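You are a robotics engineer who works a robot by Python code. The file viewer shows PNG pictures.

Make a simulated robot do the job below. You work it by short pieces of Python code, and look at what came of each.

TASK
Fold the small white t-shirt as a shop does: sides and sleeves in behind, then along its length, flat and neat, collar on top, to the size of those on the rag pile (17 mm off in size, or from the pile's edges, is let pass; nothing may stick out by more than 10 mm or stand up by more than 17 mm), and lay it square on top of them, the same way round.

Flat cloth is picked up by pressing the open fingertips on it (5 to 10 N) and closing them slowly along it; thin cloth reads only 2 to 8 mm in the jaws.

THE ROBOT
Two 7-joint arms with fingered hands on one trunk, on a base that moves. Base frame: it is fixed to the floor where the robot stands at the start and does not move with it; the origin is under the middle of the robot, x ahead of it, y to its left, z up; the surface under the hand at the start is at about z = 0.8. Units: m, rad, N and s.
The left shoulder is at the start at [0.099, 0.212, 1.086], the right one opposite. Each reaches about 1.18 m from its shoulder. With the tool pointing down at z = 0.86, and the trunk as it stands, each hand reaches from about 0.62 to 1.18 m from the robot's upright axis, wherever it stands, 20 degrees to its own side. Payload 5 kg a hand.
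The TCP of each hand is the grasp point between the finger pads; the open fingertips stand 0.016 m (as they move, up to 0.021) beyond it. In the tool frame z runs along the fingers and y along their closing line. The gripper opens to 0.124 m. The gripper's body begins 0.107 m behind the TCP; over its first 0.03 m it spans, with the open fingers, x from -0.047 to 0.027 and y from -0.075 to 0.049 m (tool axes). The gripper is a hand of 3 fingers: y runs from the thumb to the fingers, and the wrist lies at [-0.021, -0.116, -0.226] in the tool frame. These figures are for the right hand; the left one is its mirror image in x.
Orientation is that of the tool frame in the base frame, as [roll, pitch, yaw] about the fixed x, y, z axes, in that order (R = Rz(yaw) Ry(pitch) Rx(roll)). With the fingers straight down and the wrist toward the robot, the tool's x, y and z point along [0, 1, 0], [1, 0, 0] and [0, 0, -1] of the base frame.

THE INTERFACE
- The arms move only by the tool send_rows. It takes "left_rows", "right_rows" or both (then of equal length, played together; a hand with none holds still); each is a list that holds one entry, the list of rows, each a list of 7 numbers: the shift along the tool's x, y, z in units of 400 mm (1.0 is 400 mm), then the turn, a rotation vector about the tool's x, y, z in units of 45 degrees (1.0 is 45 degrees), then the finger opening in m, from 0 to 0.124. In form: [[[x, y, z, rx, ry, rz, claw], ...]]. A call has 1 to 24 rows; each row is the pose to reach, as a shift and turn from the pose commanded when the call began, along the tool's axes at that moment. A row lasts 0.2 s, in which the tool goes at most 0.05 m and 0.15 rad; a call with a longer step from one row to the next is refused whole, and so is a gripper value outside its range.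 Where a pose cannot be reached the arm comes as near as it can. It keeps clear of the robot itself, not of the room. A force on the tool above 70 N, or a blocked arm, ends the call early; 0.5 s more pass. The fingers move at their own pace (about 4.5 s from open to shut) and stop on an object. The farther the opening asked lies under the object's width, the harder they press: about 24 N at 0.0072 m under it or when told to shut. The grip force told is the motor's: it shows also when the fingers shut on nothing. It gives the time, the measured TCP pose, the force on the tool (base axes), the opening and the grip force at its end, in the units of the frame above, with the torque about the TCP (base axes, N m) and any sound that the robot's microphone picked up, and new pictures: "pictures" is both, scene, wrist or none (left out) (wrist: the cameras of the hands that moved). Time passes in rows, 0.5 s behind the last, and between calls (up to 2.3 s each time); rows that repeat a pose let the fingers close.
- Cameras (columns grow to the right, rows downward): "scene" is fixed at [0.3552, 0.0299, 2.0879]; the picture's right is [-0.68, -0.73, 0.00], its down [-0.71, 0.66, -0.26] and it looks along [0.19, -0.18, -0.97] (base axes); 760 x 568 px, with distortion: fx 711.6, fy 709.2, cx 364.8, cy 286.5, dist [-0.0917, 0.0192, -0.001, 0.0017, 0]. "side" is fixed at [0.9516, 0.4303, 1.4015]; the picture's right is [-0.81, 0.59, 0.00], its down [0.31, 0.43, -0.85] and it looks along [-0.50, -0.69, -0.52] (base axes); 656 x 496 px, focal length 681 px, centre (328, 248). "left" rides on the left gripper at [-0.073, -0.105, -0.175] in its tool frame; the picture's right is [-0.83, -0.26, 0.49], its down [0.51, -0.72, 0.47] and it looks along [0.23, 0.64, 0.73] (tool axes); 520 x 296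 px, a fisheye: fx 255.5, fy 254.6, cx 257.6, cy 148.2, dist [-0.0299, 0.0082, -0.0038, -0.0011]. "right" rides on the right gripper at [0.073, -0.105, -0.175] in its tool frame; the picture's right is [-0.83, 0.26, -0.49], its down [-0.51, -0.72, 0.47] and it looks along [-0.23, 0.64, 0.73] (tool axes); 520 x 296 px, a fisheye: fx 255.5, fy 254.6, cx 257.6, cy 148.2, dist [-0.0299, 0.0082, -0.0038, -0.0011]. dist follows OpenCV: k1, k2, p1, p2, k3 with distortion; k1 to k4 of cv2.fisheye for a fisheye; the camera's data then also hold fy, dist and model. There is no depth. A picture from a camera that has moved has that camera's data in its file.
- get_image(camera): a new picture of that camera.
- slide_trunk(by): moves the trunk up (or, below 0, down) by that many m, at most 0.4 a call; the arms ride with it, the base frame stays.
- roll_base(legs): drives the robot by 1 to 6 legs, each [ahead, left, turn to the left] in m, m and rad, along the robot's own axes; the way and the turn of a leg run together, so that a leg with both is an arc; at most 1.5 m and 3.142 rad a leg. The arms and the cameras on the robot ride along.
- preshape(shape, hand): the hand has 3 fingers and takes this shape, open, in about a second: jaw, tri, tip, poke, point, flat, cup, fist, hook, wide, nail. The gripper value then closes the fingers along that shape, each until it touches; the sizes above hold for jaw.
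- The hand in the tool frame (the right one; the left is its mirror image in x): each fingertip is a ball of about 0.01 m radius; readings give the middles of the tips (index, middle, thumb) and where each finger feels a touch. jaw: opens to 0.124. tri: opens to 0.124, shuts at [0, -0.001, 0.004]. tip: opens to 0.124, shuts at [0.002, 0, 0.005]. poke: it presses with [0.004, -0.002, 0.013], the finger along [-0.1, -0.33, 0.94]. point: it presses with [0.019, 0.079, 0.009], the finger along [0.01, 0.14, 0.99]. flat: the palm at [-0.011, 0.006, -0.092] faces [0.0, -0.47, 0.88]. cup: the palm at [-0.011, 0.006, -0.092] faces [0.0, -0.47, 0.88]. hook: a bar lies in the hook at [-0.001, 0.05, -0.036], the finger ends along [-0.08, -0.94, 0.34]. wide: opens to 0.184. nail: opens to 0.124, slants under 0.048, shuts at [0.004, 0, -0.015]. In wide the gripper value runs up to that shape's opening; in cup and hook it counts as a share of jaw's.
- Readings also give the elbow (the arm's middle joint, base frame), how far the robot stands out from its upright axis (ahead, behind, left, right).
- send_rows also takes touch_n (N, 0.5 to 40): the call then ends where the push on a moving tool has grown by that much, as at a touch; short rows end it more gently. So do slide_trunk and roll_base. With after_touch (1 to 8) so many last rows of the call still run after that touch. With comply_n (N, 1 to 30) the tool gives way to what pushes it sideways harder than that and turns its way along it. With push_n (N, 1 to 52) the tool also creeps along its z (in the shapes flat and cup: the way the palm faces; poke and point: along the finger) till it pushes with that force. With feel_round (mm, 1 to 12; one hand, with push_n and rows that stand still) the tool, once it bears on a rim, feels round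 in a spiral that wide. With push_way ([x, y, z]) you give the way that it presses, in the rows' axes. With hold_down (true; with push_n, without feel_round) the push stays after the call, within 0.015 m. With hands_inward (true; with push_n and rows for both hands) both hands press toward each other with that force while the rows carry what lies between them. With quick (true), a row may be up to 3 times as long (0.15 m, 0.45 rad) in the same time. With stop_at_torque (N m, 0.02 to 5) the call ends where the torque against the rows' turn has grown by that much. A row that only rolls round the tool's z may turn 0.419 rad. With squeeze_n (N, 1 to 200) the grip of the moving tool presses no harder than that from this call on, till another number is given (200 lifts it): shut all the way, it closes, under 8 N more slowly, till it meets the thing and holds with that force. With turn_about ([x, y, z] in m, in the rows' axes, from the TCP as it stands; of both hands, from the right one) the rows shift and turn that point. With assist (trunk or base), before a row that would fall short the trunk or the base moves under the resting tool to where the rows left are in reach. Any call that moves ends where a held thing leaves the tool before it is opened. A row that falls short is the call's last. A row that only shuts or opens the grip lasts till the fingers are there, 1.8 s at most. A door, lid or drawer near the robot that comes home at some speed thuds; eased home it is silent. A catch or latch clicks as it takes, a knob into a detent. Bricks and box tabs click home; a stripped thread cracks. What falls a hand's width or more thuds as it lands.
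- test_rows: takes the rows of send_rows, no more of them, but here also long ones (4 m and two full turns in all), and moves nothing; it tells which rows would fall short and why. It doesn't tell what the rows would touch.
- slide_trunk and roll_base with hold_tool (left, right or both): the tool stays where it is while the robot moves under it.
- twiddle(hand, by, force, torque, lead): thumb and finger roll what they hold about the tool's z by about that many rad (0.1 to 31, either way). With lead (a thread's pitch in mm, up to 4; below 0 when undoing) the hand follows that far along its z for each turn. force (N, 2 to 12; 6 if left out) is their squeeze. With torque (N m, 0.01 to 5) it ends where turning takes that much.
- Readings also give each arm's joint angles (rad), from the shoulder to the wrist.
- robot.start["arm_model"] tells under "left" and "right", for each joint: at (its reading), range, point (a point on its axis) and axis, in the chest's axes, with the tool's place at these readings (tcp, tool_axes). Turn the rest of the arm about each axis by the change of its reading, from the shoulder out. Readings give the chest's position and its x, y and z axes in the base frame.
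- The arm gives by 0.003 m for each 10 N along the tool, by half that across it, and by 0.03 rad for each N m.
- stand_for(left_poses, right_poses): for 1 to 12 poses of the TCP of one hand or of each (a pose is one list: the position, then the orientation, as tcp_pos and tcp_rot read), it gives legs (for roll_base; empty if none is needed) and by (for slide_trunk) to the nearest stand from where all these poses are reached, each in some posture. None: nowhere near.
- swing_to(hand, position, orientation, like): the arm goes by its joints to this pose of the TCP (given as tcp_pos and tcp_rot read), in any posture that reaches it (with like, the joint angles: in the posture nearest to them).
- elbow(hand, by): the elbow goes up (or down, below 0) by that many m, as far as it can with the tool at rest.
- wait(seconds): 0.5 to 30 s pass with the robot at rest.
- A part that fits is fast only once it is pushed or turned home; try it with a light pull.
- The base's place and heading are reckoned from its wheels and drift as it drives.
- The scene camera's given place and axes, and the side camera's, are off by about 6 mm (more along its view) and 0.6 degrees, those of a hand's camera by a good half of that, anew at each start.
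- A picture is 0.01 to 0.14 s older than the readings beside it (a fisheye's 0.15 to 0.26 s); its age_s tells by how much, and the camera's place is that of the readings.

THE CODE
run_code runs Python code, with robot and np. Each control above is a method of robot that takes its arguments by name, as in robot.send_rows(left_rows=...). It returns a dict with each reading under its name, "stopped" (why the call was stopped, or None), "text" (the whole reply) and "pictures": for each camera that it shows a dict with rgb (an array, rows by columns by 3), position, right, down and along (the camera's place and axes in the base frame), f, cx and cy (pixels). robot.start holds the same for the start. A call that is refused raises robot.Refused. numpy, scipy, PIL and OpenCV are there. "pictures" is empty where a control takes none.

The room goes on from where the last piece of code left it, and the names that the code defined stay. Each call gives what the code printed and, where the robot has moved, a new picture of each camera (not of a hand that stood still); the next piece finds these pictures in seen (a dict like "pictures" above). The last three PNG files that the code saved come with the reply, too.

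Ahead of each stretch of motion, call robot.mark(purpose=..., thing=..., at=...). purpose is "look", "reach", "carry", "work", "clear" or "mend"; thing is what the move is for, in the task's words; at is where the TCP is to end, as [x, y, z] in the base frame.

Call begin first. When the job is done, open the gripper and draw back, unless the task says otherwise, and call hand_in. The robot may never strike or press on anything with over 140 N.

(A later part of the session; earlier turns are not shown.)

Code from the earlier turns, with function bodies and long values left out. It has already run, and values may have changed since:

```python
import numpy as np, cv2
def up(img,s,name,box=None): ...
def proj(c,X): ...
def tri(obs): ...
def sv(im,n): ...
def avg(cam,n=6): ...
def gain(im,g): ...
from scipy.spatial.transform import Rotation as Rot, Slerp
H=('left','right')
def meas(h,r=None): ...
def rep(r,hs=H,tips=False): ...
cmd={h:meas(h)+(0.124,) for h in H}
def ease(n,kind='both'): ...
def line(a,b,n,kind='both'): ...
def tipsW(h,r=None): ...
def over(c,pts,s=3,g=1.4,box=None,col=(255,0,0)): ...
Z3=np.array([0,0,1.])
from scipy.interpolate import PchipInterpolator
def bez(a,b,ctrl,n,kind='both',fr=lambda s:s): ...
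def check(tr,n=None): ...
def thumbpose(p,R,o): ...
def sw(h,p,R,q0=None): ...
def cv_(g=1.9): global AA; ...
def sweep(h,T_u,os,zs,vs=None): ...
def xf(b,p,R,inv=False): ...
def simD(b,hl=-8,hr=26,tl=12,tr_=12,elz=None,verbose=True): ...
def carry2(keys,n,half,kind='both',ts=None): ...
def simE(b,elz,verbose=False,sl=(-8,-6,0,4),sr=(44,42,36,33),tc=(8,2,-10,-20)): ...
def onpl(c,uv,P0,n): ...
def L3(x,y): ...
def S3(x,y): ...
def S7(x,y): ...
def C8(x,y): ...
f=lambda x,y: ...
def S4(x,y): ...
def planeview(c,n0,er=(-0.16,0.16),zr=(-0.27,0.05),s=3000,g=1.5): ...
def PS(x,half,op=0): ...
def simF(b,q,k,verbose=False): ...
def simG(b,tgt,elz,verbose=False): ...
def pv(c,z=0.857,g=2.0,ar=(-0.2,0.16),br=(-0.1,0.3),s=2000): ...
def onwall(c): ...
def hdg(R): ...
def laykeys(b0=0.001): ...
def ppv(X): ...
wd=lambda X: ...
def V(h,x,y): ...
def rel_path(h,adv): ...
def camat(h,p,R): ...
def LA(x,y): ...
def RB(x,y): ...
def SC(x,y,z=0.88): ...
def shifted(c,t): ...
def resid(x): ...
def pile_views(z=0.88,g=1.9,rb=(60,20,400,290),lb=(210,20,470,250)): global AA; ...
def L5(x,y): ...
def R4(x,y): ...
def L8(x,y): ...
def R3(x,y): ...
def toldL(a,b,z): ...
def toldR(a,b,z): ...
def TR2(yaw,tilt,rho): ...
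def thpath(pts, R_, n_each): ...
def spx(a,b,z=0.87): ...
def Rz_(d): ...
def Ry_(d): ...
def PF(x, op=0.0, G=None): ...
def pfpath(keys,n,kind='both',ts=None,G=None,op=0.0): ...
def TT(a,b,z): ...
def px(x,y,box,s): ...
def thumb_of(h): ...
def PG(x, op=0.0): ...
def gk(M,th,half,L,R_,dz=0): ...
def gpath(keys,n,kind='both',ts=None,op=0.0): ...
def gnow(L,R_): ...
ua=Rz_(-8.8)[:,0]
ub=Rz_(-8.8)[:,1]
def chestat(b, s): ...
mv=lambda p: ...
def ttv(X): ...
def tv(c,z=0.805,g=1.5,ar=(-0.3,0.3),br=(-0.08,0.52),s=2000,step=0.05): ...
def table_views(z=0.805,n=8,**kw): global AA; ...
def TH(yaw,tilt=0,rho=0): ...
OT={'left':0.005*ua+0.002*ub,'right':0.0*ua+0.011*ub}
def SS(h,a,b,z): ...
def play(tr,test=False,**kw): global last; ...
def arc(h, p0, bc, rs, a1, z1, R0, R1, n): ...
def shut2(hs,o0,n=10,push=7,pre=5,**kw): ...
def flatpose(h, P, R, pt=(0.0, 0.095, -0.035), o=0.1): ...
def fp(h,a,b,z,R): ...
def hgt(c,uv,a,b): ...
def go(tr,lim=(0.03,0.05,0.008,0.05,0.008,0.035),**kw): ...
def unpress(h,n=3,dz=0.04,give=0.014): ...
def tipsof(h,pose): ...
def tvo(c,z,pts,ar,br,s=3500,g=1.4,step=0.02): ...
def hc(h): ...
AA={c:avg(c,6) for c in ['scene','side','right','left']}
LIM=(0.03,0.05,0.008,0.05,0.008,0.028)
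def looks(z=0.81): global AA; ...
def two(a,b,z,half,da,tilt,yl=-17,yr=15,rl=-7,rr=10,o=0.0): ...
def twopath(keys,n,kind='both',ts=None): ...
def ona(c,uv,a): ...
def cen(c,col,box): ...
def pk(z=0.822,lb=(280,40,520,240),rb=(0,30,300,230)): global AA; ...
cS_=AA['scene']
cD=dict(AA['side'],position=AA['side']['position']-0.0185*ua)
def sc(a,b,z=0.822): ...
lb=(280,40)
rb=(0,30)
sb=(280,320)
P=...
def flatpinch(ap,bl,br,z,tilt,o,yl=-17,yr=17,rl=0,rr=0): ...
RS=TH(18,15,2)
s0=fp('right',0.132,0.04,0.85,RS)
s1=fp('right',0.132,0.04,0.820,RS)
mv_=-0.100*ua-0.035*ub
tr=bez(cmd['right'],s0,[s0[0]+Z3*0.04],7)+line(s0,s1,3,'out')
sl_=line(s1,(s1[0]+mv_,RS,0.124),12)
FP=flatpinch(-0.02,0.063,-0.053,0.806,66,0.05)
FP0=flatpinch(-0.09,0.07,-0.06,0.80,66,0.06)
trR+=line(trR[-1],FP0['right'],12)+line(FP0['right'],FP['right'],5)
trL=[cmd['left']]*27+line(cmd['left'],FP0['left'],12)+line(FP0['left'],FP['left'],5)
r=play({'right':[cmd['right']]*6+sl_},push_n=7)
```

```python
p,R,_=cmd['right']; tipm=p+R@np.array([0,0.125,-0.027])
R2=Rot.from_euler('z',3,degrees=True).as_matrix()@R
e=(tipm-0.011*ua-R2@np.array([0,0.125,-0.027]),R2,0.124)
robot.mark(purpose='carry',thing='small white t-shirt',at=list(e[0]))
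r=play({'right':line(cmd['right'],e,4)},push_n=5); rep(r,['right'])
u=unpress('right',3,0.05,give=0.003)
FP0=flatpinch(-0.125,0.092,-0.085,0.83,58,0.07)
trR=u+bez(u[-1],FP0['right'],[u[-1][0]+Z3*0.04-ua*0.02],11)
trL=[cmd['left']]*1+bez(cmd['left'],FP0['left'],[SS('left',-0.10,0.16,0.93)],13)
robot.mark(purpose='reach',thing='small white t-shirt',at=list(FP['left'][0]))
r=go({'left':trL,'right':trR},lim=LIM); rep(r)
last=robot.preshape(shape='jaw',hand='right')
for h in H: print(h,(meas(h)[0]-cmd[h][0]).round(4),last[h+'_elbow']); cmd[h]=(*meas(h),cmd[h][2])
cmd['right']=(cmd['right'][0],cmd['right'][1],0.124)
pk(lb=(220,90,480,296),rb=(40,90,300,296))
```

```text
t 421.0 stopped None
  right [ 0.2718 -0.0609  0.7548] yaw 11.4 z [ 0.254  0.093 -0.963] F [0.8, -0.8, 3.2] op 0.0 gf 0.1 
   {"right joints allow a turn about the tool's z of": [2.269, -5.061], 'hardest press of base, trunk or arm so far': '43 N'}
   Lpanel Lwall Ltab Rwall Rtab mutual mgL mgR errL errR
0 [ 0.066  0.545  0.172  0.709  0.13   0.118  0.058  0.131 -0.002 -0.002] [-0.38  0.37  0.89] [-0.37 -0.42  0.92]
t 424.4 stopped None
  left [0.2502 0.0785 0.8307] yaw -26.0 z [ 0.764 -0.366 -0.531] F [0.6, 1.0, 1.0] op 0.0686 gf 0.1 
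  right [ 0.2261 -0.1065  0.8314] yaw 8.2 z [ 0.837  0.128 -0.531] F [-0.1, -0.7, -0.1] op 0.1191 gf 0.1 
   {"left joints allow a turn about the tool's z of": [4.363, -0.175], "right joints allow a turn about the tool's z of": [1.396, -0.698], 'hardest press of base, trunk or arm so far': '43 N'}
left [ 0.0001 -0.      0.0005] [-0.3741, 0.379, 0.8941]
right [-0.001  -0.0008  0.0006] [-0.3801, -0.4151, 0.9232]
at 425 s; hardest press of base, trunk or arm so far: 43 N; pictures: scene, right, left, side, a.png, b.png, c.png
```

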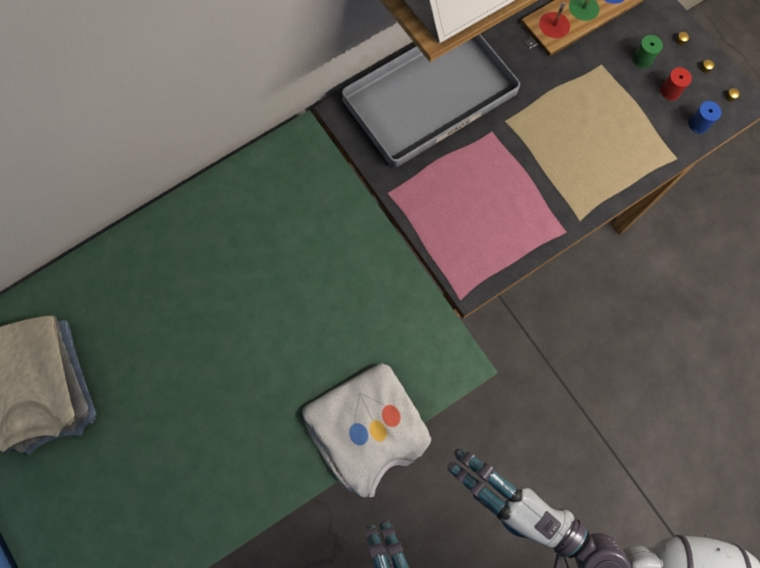

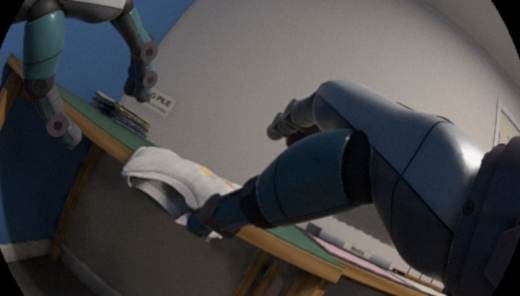

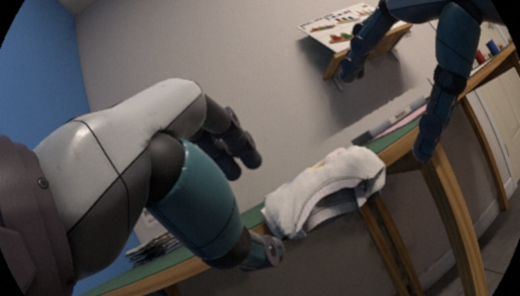

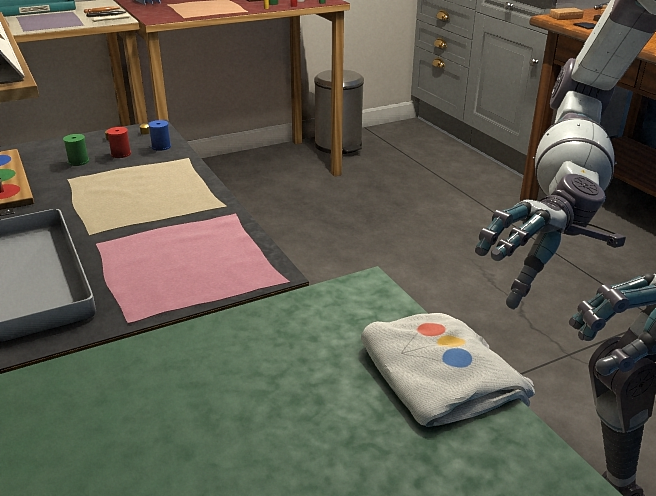

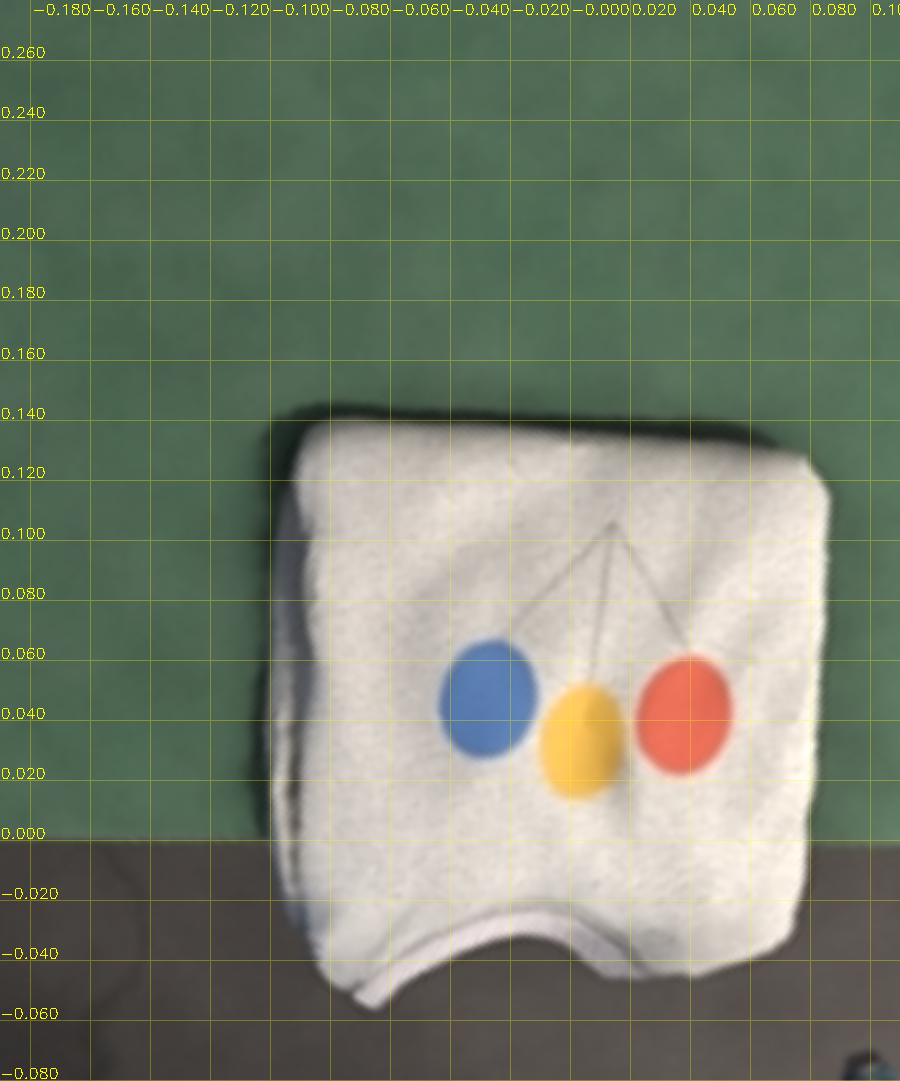

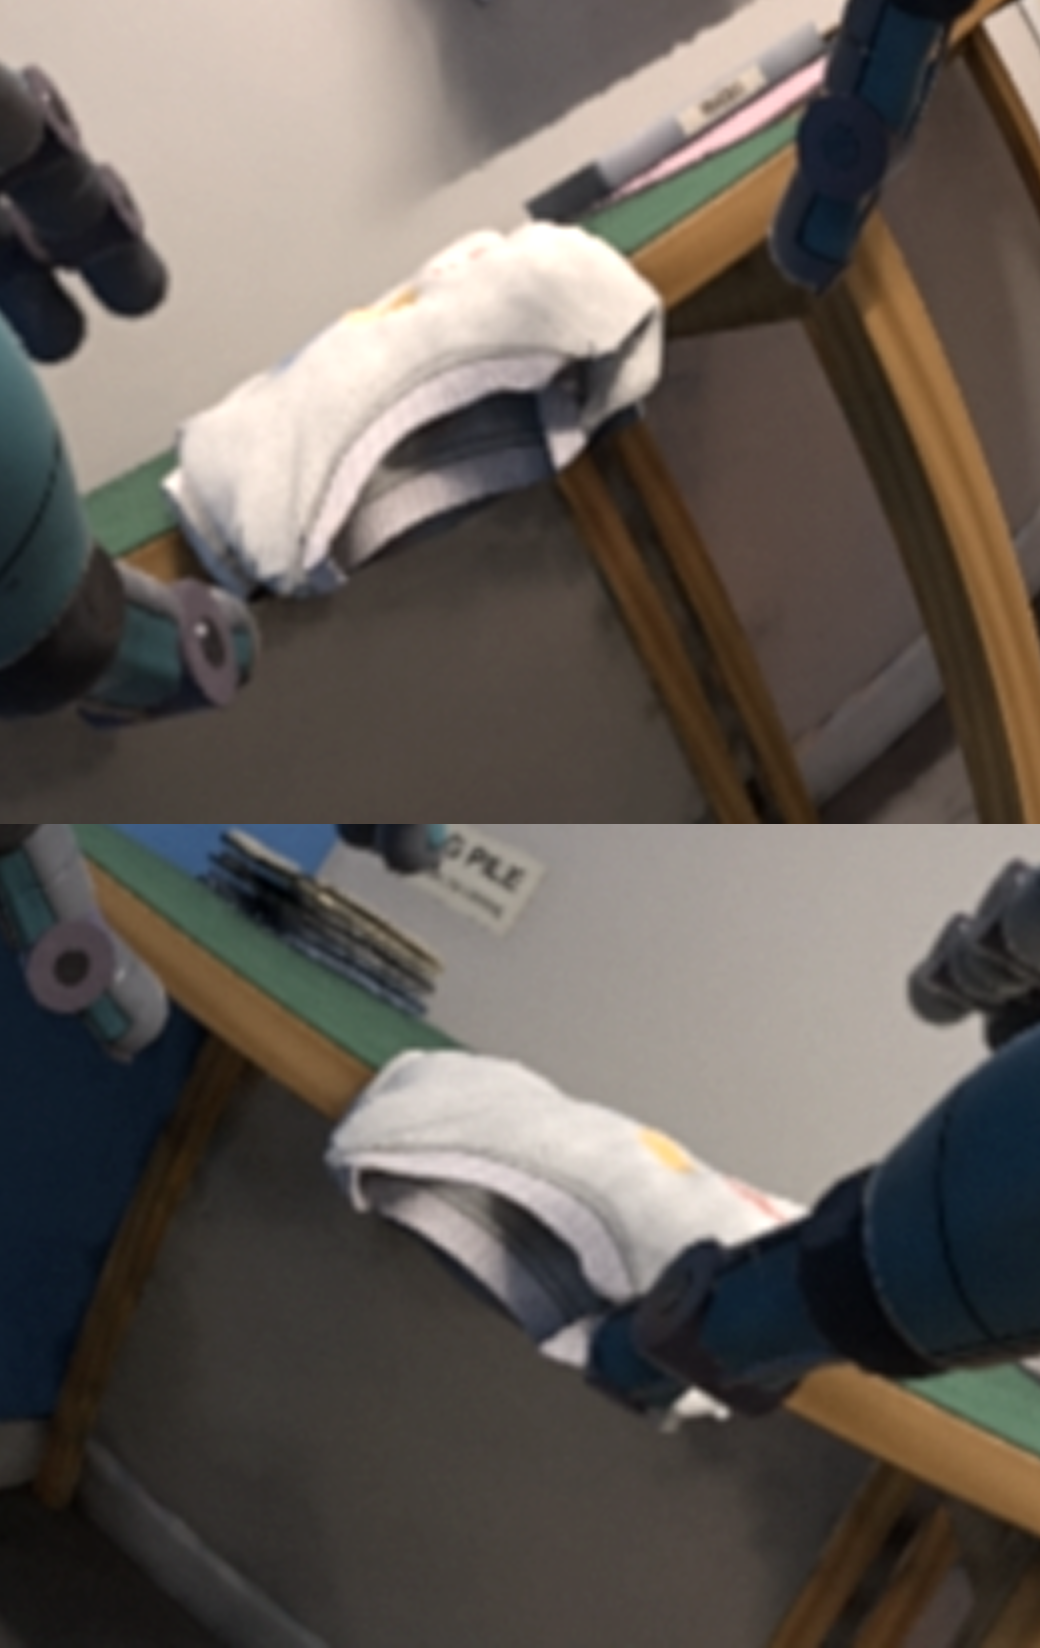

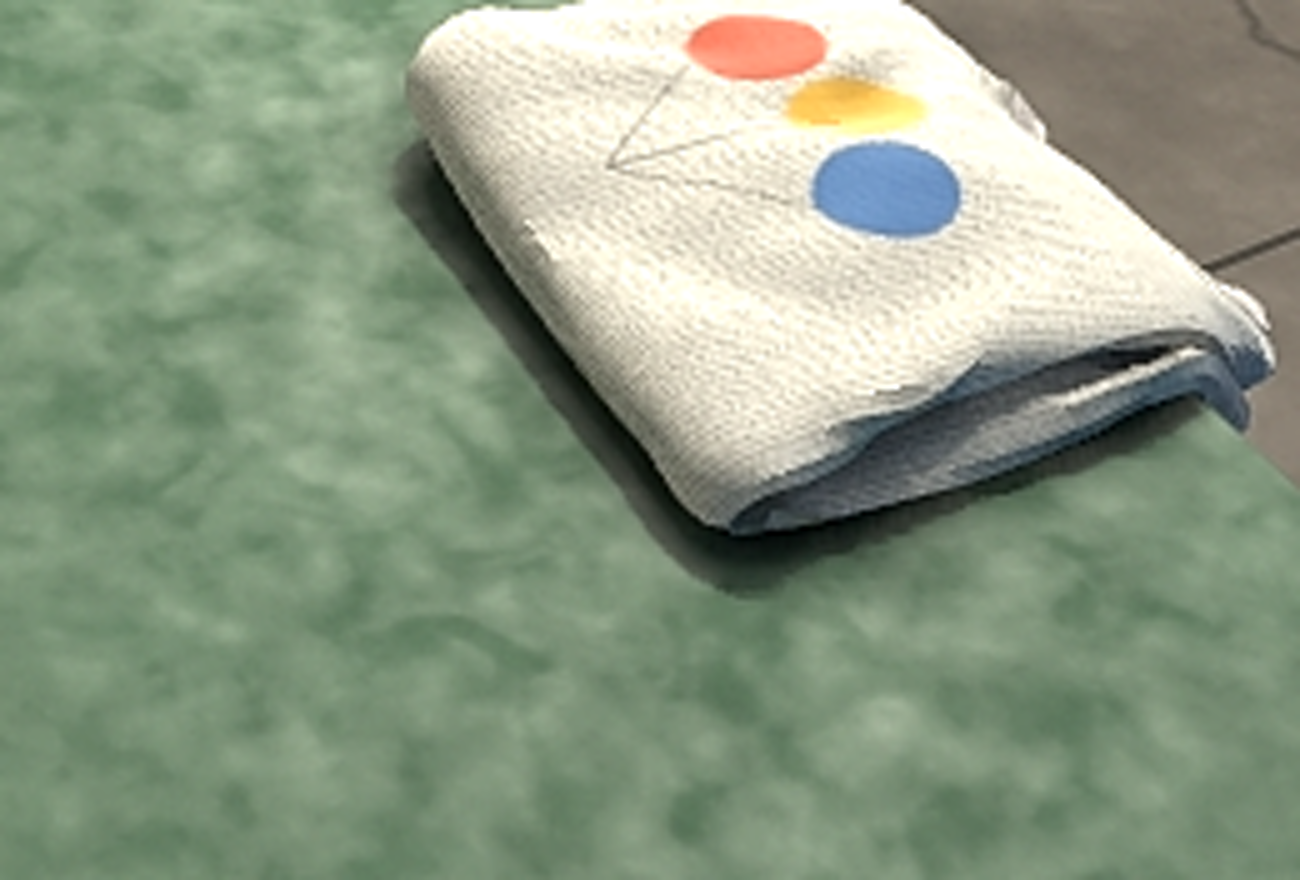

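```python
cS_=AA['scene']; cD=dict(AA['side'],position=AA['side']['position']-0.0185*ua)
sv(np.vstack([over(AA['left'],[TT(0,b,z)-OT['left'] for b in (0.12,-0.10) for z in (0.801,0.76)],s=8,g=2.4,box=(245,130,410,255))]),'a.png')
sv(np.vstack([over(AA['right'],[TT(0,b,z)-OT['right'] for b in (0.12,-0.10) for z in (0.801,0.76)],s=8,g=2.6,box=(105,130,270,255))]),'b.png')
lb=(220,90); rb=(40,90)
for k,o_ in {'Lhem':[(cD,px(1245,428,sb,5)),(hc('left'),px(250,596,lb,4))],'Rhem':[(hc('left'),px(642,412,lb,4)),(hc('right'),px(670,604,rb,4))],
  'Rsh':[(hc('left'),px(660,375,lb,4)),(hc('right'),px(728,592,rb,4))],'Ltip':[(hc('left'),px(345,578,lb,4)),(hc('right'),px(357,388,rb,4))],
  'backrib':[(hc('left'),px(556,470,lb,4)),(hc('right'),px(541,524,rb,4))]}.items():
    X,res=tri(o_); print(k,ttv(X),res)
for tl in (66,75,84):
    ps={h:[thumbpose(SS(h,a,b,z),TH(y,tl,0),0.06) for a,z in ((-0.07,0.735),(-0.014,0.74),(-0.014,0.79))] for h,b,y in (('left',0.063,-17),('right',-0.053,17))}
    print(tl,play(ps,test=True)[:300])
    check({h:line(cmd[h],ps[h][0],8)+line(ps[h][0],ps[h][1],3)+line(ps[h][1],ps[h][2],3) for h in H},7)
```

```text
Lhem [-0.0303  0.0915  0.7698] [array([-0.2, -0.4]), array([-0.2,  0.3])]
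Rhem [-0.014  -0.0555  0.7475] [array([0.4, 0.6]), array([ 0.4, -0.7])]
Rsh [-0.0101 -0.0698  0.7569] [array([-0.7, -1.2]), array([-0.7,  1.2])]
Ltip [-0.0417  0.0636  0.76  ] [array([1.2, 1.9]), array([ 1.1, -1.8])]
backrib [-0.0375 -0.0104  0.7542] [array([0.4, 0.7]), array([ 0.4, -0.7])]
66 every row is in reach
left fingertips at the last pose, as now bent (base frame): [[0.384, 0.009, 0.866], [0.395, 0.032, 0.866], [0.354, 0.033, 0.785]]
right fingertips at the last pose, as now bent (base frame): [[0.385, -0.077, 0.893], [0.391, -0.101, 0.893], [0.328, -0.086, 0.763]]
   Lpanel Lwall Ltab Rwall Rtab mutual mgL mgR errL errR
0 [ 0.291  0.729  0.157  0.723  0.152  0.054  0.284  0.294 -0.001 -0.002] [-0.33  0.3   0.85] [-0.3  -0.39  0.88]
1 [ 0.335  0.668  0.095  0.662  0.09   0.048  0.418  0.517 -0.001 -0.001] [-0.27  0.31  0.83] [-0.27 -0.37  0.86]
75 every row is in reach
left fingertips at the last pose, as now bent (base frame): [[0.373, 0.015, 0.871], [0.384, 0.037, 0.871], [0.355, 0.033, 0.785]]
right fingertips at the last pose, as now bent (base frame): [[0.369, -0.079, 0.899], [0.374, -0.103, 0.899], [0.333, -0.085, 0.761]]
   Lpanel Lwall Ltab Rwall Rtab mutual mgL mgR errL errR
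0 [ 0.295  0.74   0.165  0.733  0.16   0.054  0.291  0.301 -0.001 -0.002] [-0.33  0.27  0.85] [-0.29 -0.4   0.88]
1 [ 0.373  0.679  0.103  0.673  0.098  0.048  0.357  0.562 -0.001 -0.002] [-0.28  0.27  0.83] [-0.25 -0.39  0.87]
84 every row is in reach
left fingertips at the last pose, as now bent (base frame): [[0.361, 0.02, 0.873], [0.372, 0.043, 0.873], [0.356, 0.033, 0.785]]
right fingertips at the last pose, as now bent (base frame): [[0.352, -0.082, 0.902], [0.357, -0.105, 0.902], [0.337, -0.084, 0.76]]
   Lpanel Lwall Ltab Rwall Rtab mutual mgL mgR errL errR
0 [ 0.3    0.75   0.17   0.743  0.165  0.052  0.298  0.309 -0.002 -0.   ] [-0.32  0.25  0.85] [-0.27 -0.39  0.87]
1 [ 0.392  0.69   0.108  0.684  0.103  0.045  0.322  0.434 -0.001 -0.001] [-0.27  0.25  0.83] [-0.23 -0.39  0.87]
at 425 s; hardest press of base, trunk or arm so far: 43 N; pictures: scene, side, a.png, b.png
```

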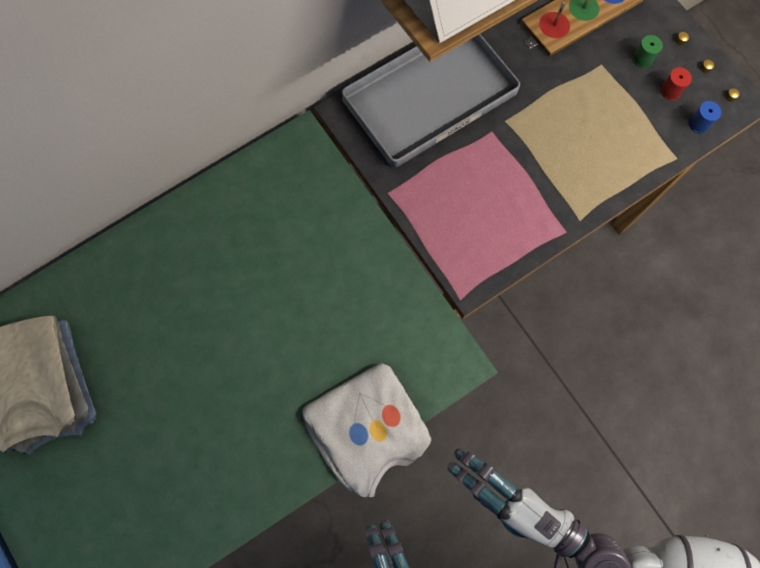

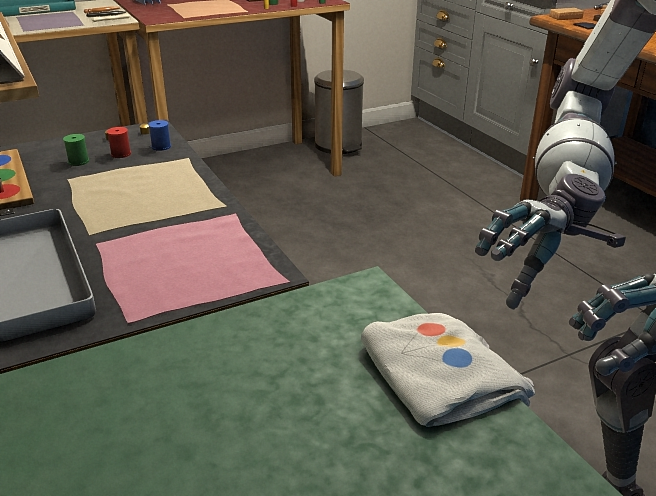

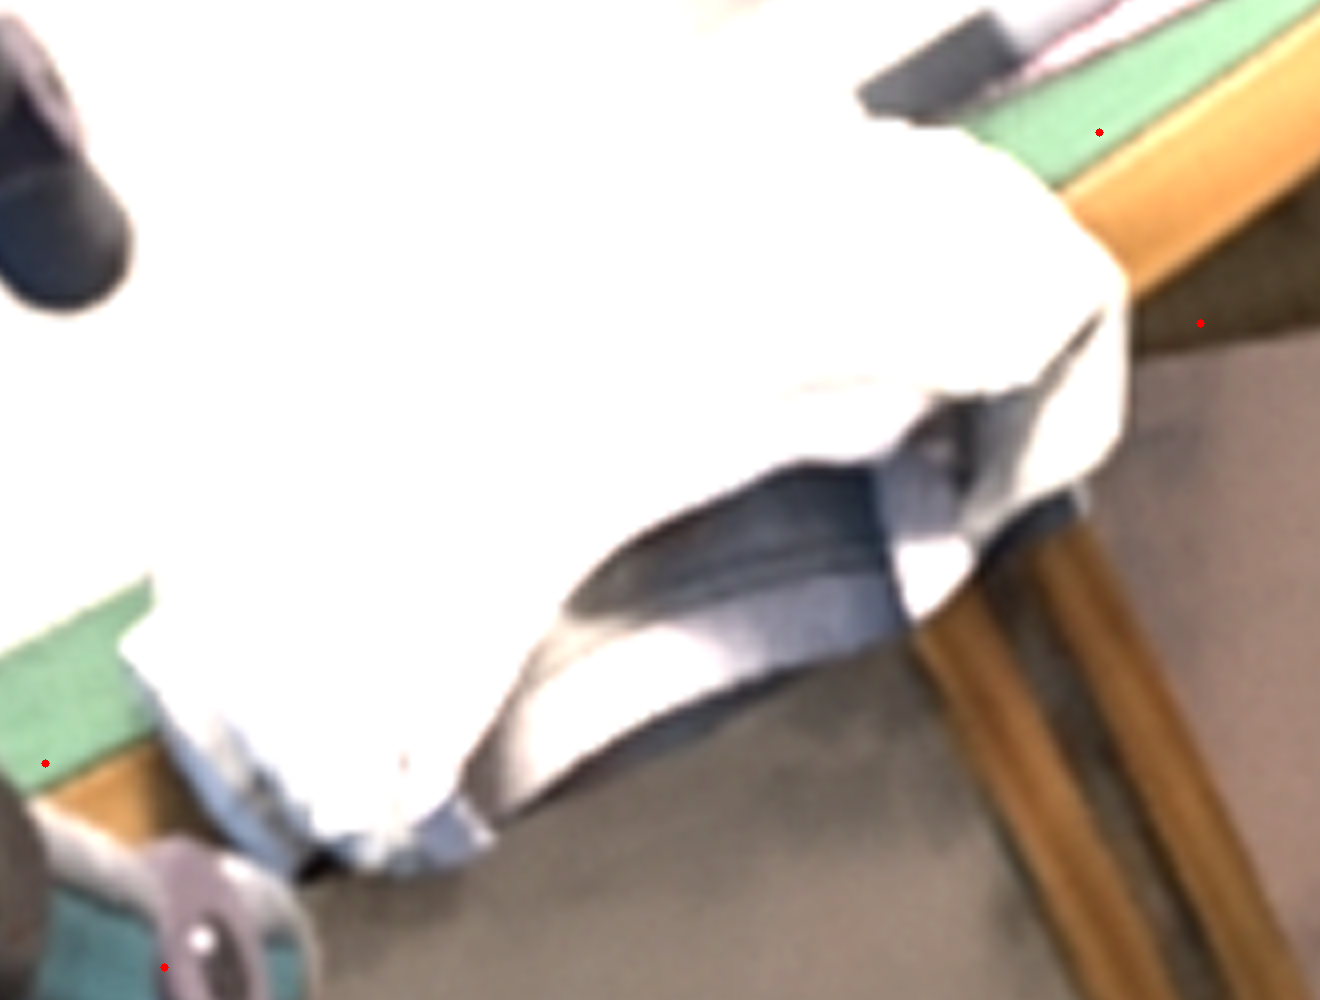

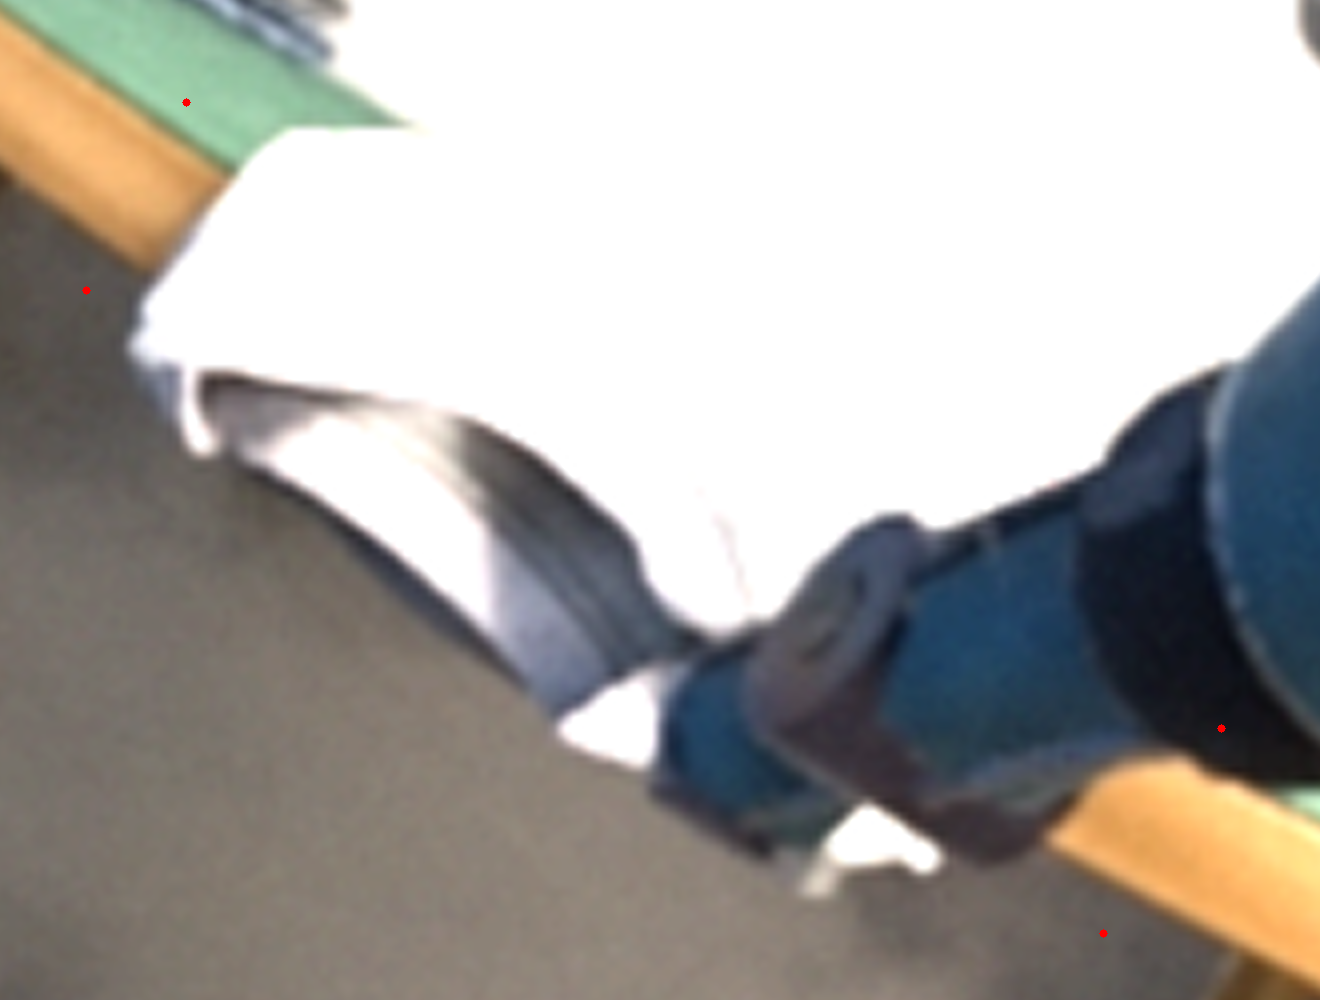

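```python
TLt=86
def thp(h,a,b,z,o,tl=TLt): return thumbpose(SS(h,a,b,z),TH(-17 if h=='left' else 17,tl,0),o)
eL=thp('left',-0.004,0.066,0.730,0.112); eR=thp('right',0.010,-0.040,0.716,0.122)
tr={}
for h,e in (('left',eL),('right',eR)):
    mid=(e[0]-0.075*e[1][:,2]*[1,1,0],e[1],e[2])
    tr[h]=line(cmd[h],mid,10)[:-1]+bez(line(cmd[h],mid,10)[-2],e,[mid[0]],7,'out')
    print(h,[ttv(x+OT[h]) for x in tipsof(h,e)])
robot.mark(purpose='reach',thing='small white t-shirt',at=list(eL[0]))
r=go(tr,lim=LIM,touch_n=None) if False else go(tr,lim=LIM); rep(r)
for h in H: print(h,[ttv(x+OT[h]) for x in tipsW(h)])
AA={c:avg(c,8) for c in ['scene','side','right','left']}
sv(over(AA['left'],tipsW('left'),s=4,g=2.0,box=(180,60,480,296)),'a.png')
sv(over(AA['right'],tipsW('right'),s=4,g=2.2,box=(40,60,340,296)),'b.png')
```

```text
left [array([0.004 , 0.0541, 0.8608]), array([0.0112, 0.0776, 0.8613]), array([-0.0041,  0.066 ,  0.729 ])]
right [array([ 0.0187, -0.0279,  0.8568]), array([ 0.0259, -0.0513,  0.8573]), array([ 0.0099, -0.04  ,  0.715 ])]
   Lpanel Lwall Ltab Rwall Rtab mutual mgL mgR errL errR
0 [ 0.295  0.681  0.097  0.66   0.078  0.035  0.287  0.299 -0.002 -0.   ] [-0.25  0.24  0.82] [-0.2  -0.37  0.85]
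t 429.1 stopped None
  left [0.3673 0.033  0.7956] yaw -24.1 z [ 0.898 -0.435 -0.067] F [0.5, 1.6, 1.4] op 0.1126 gf 0.1 
  right [ 0.3692 -0.0816  0.7874] yaw 7.2 z [ 0.988  0.138 -0.071] F [0.3, -1.0, -0.6] op 0.1185 gf 0.0 
   {"left joints allow a turn about the tool's z of": [4.887, -0.349], "right joints allow a turn about the tool's z of": [1.222, -2.618], 'hardest press of base, trunk or arm so far': '43 N'}
left [array([0.0036, 0.0534, 0.8608]), array([0.0123, 0.0773, 0.8607]), array([-0.003 ,  0.0643,  0.7282])]
right [array([ 0.0181, -0.029 ,  0.8582]), array([ 0.0266, -0.051 ,  0.8585]), array([ 0.009 , -0.0406,  0.7153])]
at 429 s; hardest press of base, trunk or arm so far: 43 N; pictures: scene, right, left, side, a.png, b.png
```

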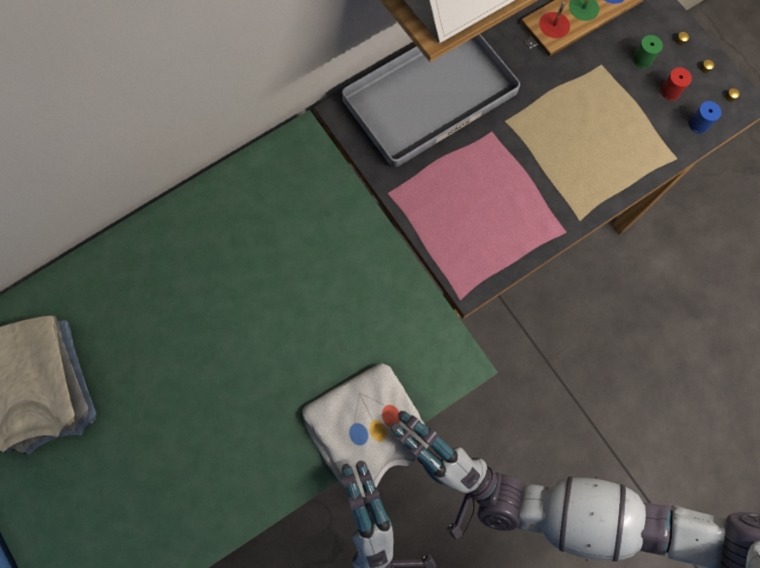

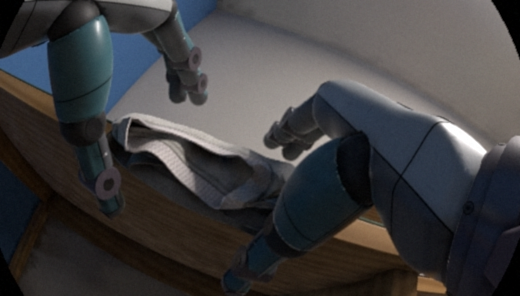

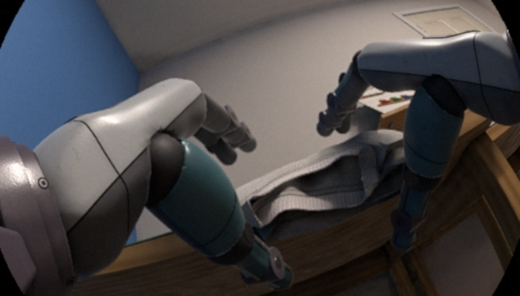

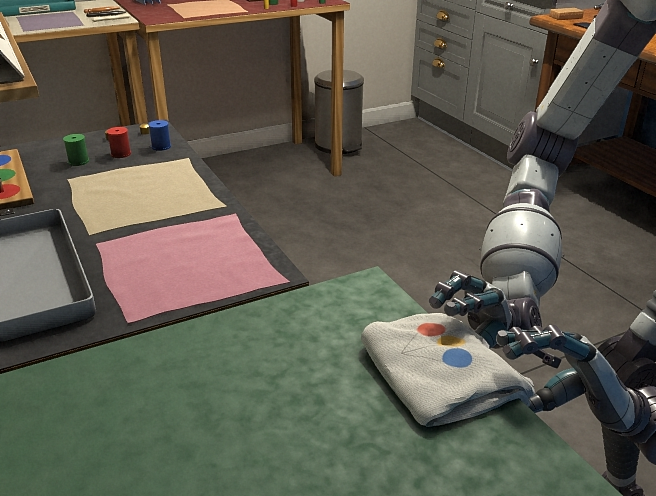

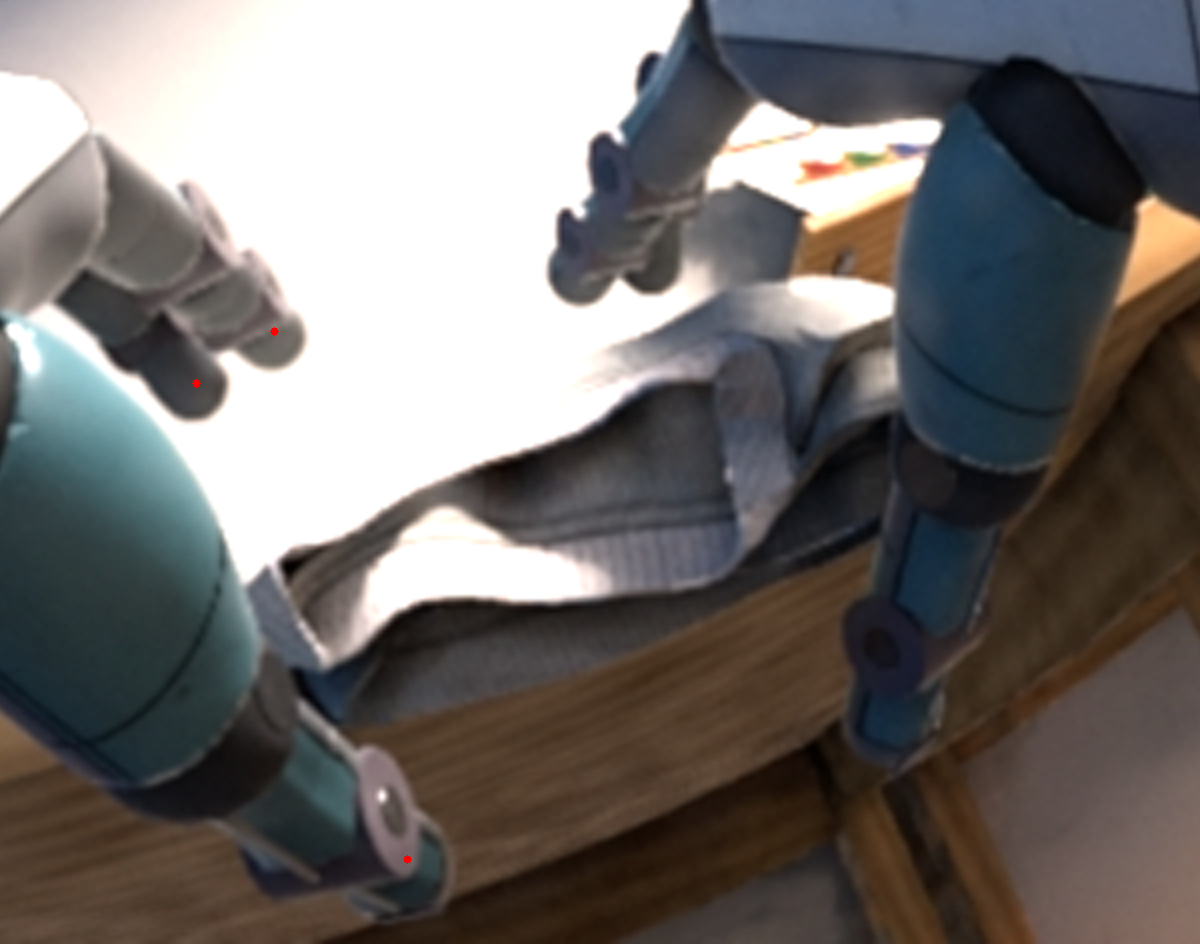

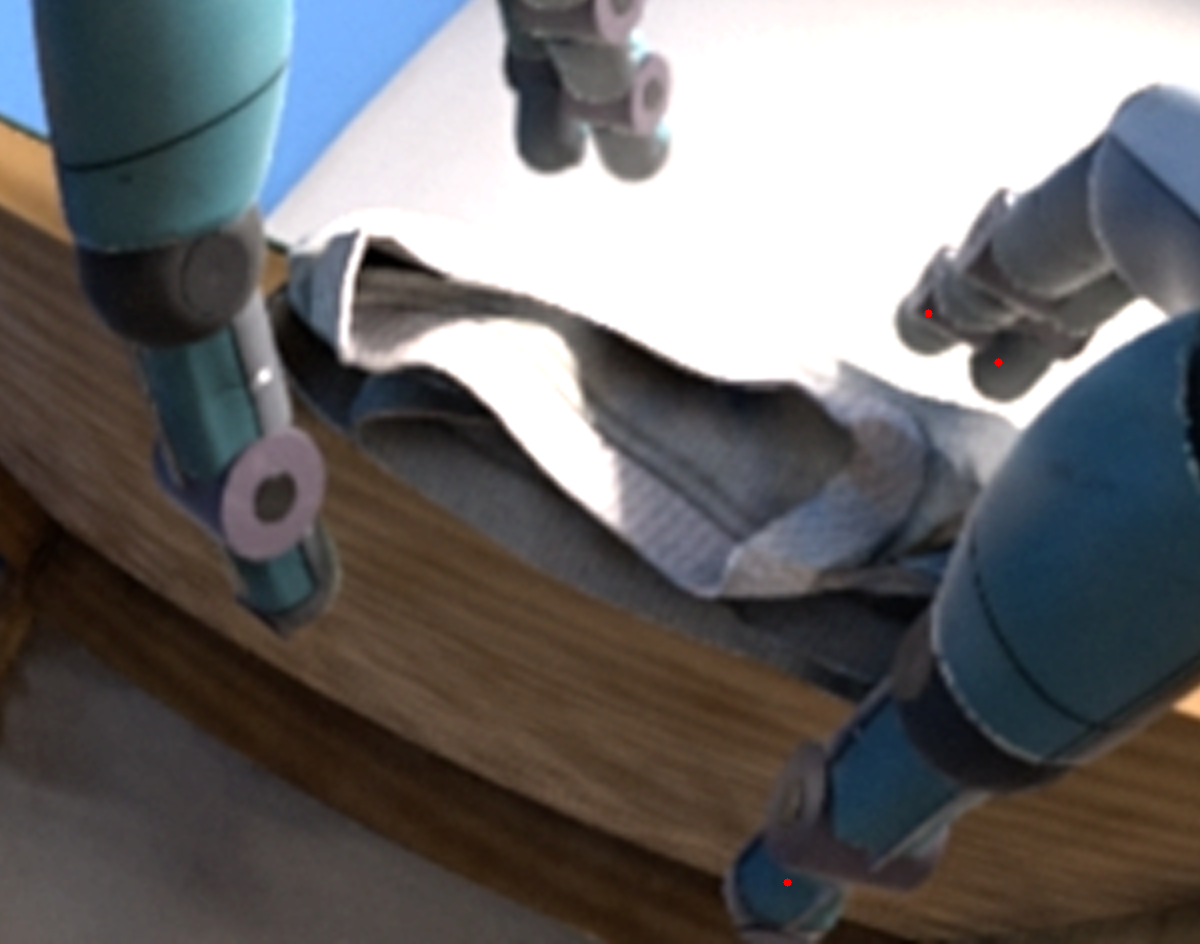

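```python
bs=np.linspace(-0.3,0.35,27)
ims=[]
for h,box in (('left',(0,100,520,296)),('right',(0,40,520,296))):
    im=over(AA[h],[],s=3,g=2.2)
    for z,col in ((0.797,(255,0,0)),(0.769,(0,255,0))):
        for uv in proj(AA[h],[SS(h,0,b,z) for b in bs]):
            if abs(uv).max()<2000: cv2.circle(im,(int((uv[0]+.5)*3),int((uv[1]+.5)*3)),3,col,-1)
    ims.append(im[box[1]*3:box[3]*3]); print(h,ttv(AA[h]['position']))
sv(np.vstack(ims),'a.png')
```

```text
left [-0.2025  0.0452  0.7027]
right [-0.1823 -0.0313  0.6945]
at 429 s; hardest press of base, trunk or arm so far: 43 N; pictures: a.png
```

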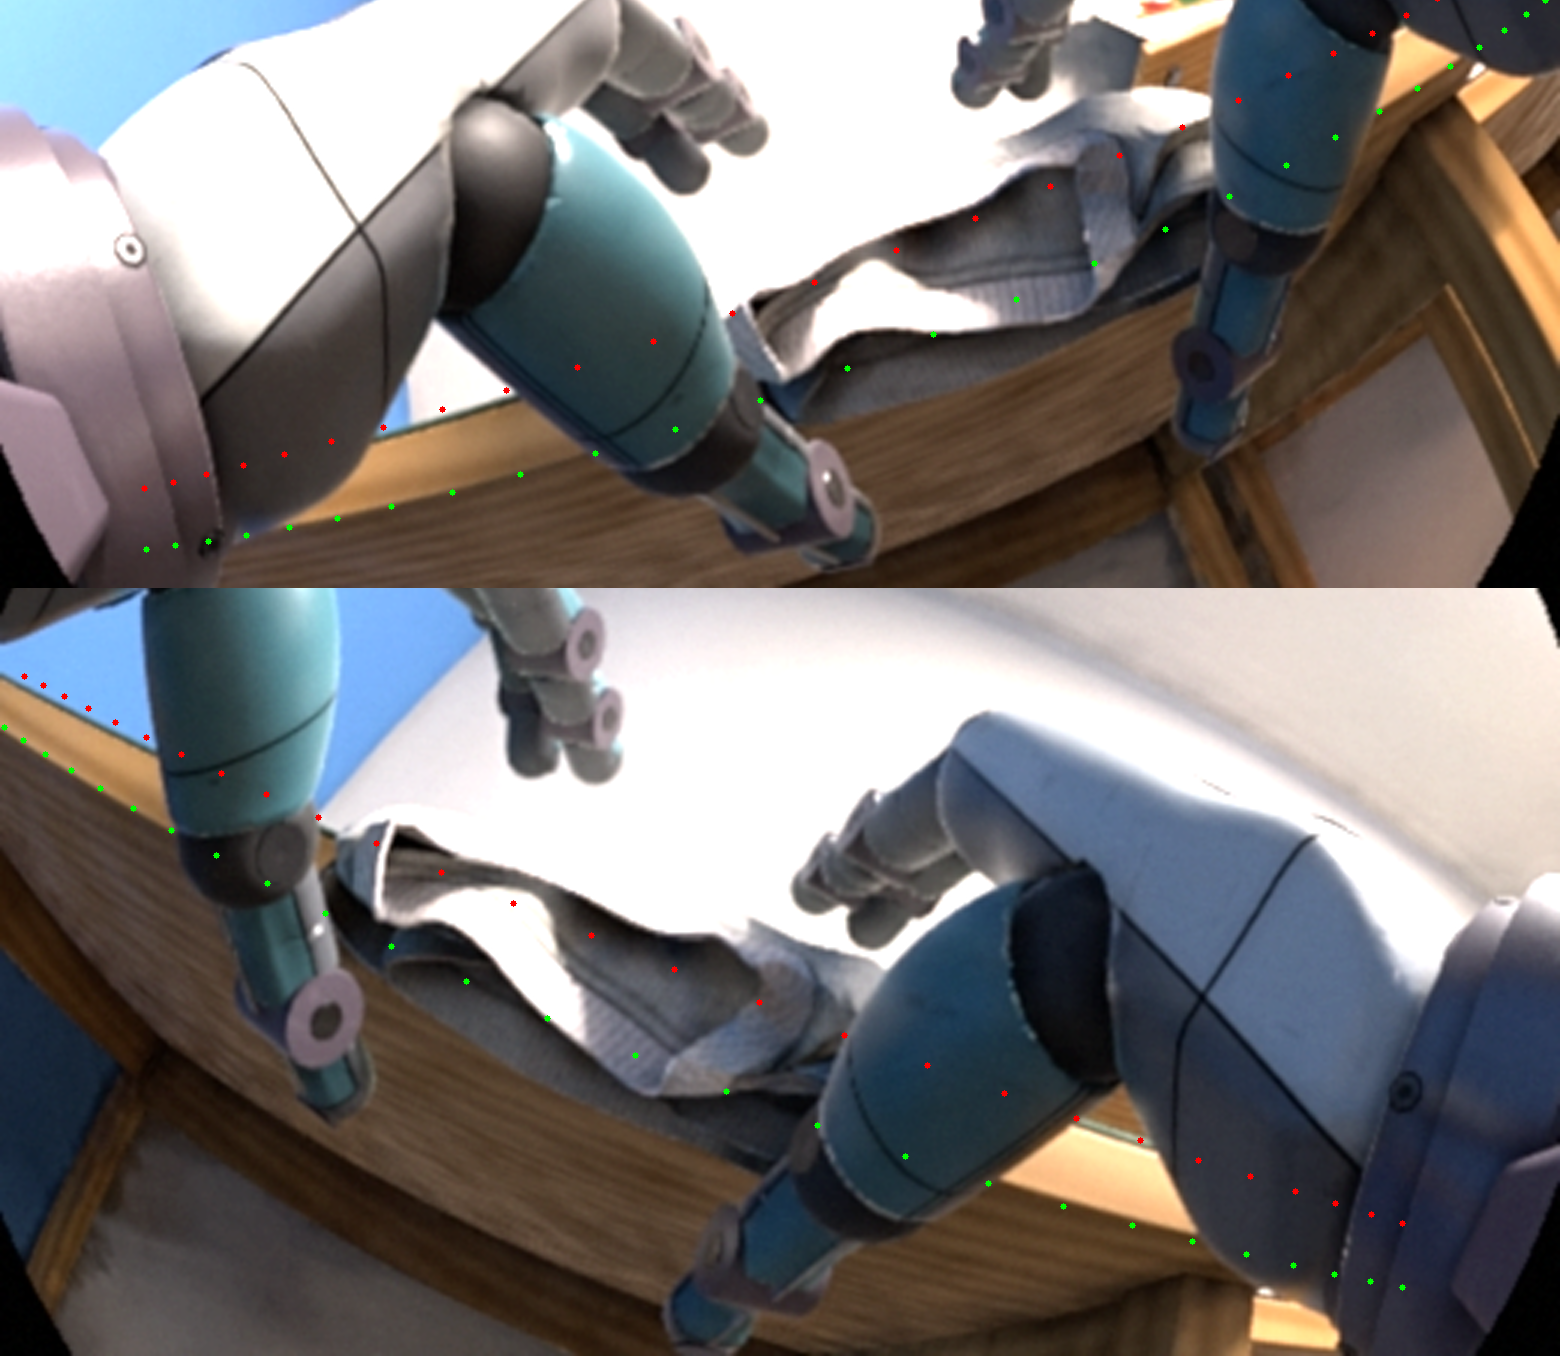

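```python
PL=[(-0.004,0.066,0.730,0.112),(0.008,0.066,0.732,0.112),(0.008,0.066,0.738,0.110),(0.0,0.066,0.746,0.106),(-0.009,0.067,0.755,0.100),(-0.015,0.067,0.766,0.092),(-0.016,0.068,0.777,0.084),(-0.016,0.068,0.786,0.078)]
PR=[(0.010,-0.040,0.716,0.122),(0.024,-0.036,0.720,0.120),(0.022,-0.037,0.730,0.116),(0.009,-0.040,0.738,0.110),(-0.005,-0.043,0.749,0.102),(-0.015,-0.045,0.764,0.093),(-0.018,-0.046,0.776,0.085),(-0.019,-0.047,0.786,0.078)]
tr={}
for h,P_ in (('left',PL),('right',PR)):
    X=PchipInterpolator(np.linspace(0,1,len(P_)),np.array(P_))(ease(16))
    tr[h]=[thp(h,*x) for x in X]
robot.mark(purpose='reach',thing='small white t-shirt',at=list(tr['left'][-1][0]))
r=go(tr,lim=LIM); rep(r)
for h in H: print(h,[ttv(x+OT[h]) for x in tipsW(h)],r.get(h+'_touch'))
AA={c:avg(c,8) for c in ['scene','side','right','left']}
sv(over(AA['left'],tipsW('left'),s=4,g=1.8,box=(180,60,480,296)),'a.png')
sv(over(AA['right'],tipsW('right'),s=4,g=1.8,box=(40,60,340,296)),'b.png')
up(gain(AA['side']['rgb'],1.3),5,'c.png',(350,270,610,450))
```

```text
Lpanel Lwall Ltab Rwall Rtab mutual mgL mgR errL errR
0 [ 0.302  0.669  0.085  0.646  0.064  0.032  0.538  0.417 -0.    -0.   ] [-0.24  0.34  0.83] [-0.23 -0.39  0.86]
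t 432.9 stopped None
  left [0.3543 0.0377 0.8351] yaw -23.3 z [ 0.898 -0.434 -0.068] F [0.4, 1.4, 1.2] op 0.0797 gf 0.0 
  right [ 0.3378 -0.0848  0.8352] yaw 7.2 z [ 0.988  0.139 -0.071] F [0.1, -0.7, -0.6] op 0.0786 gf 0.0 
   {"left joints allow a turn about the tool's z of": [4.189, -0.349], "right joints allow a turn about the tool's z of": [2.618, -2.618], 'hardest press of base, trunk or arm so far': '43 N'}
left [array([-0.0104,  0.0565,  0.883 ]), array([-0.0033,  0.079 ,  0.8838]), array([-0.016 ,  0.0676,  0.786 ])] None
right [array([-0.0122, -0.0368,  0.8838]), array([-0.0063, -0.0585,  0.8832]), array([-0.0187, -0.0477,  0.7858])] None
at 433 s; hardest press of base, trunk or arm so far: 43 N; pictures: scene, right, left, side, a.png, b.png, c.png
```

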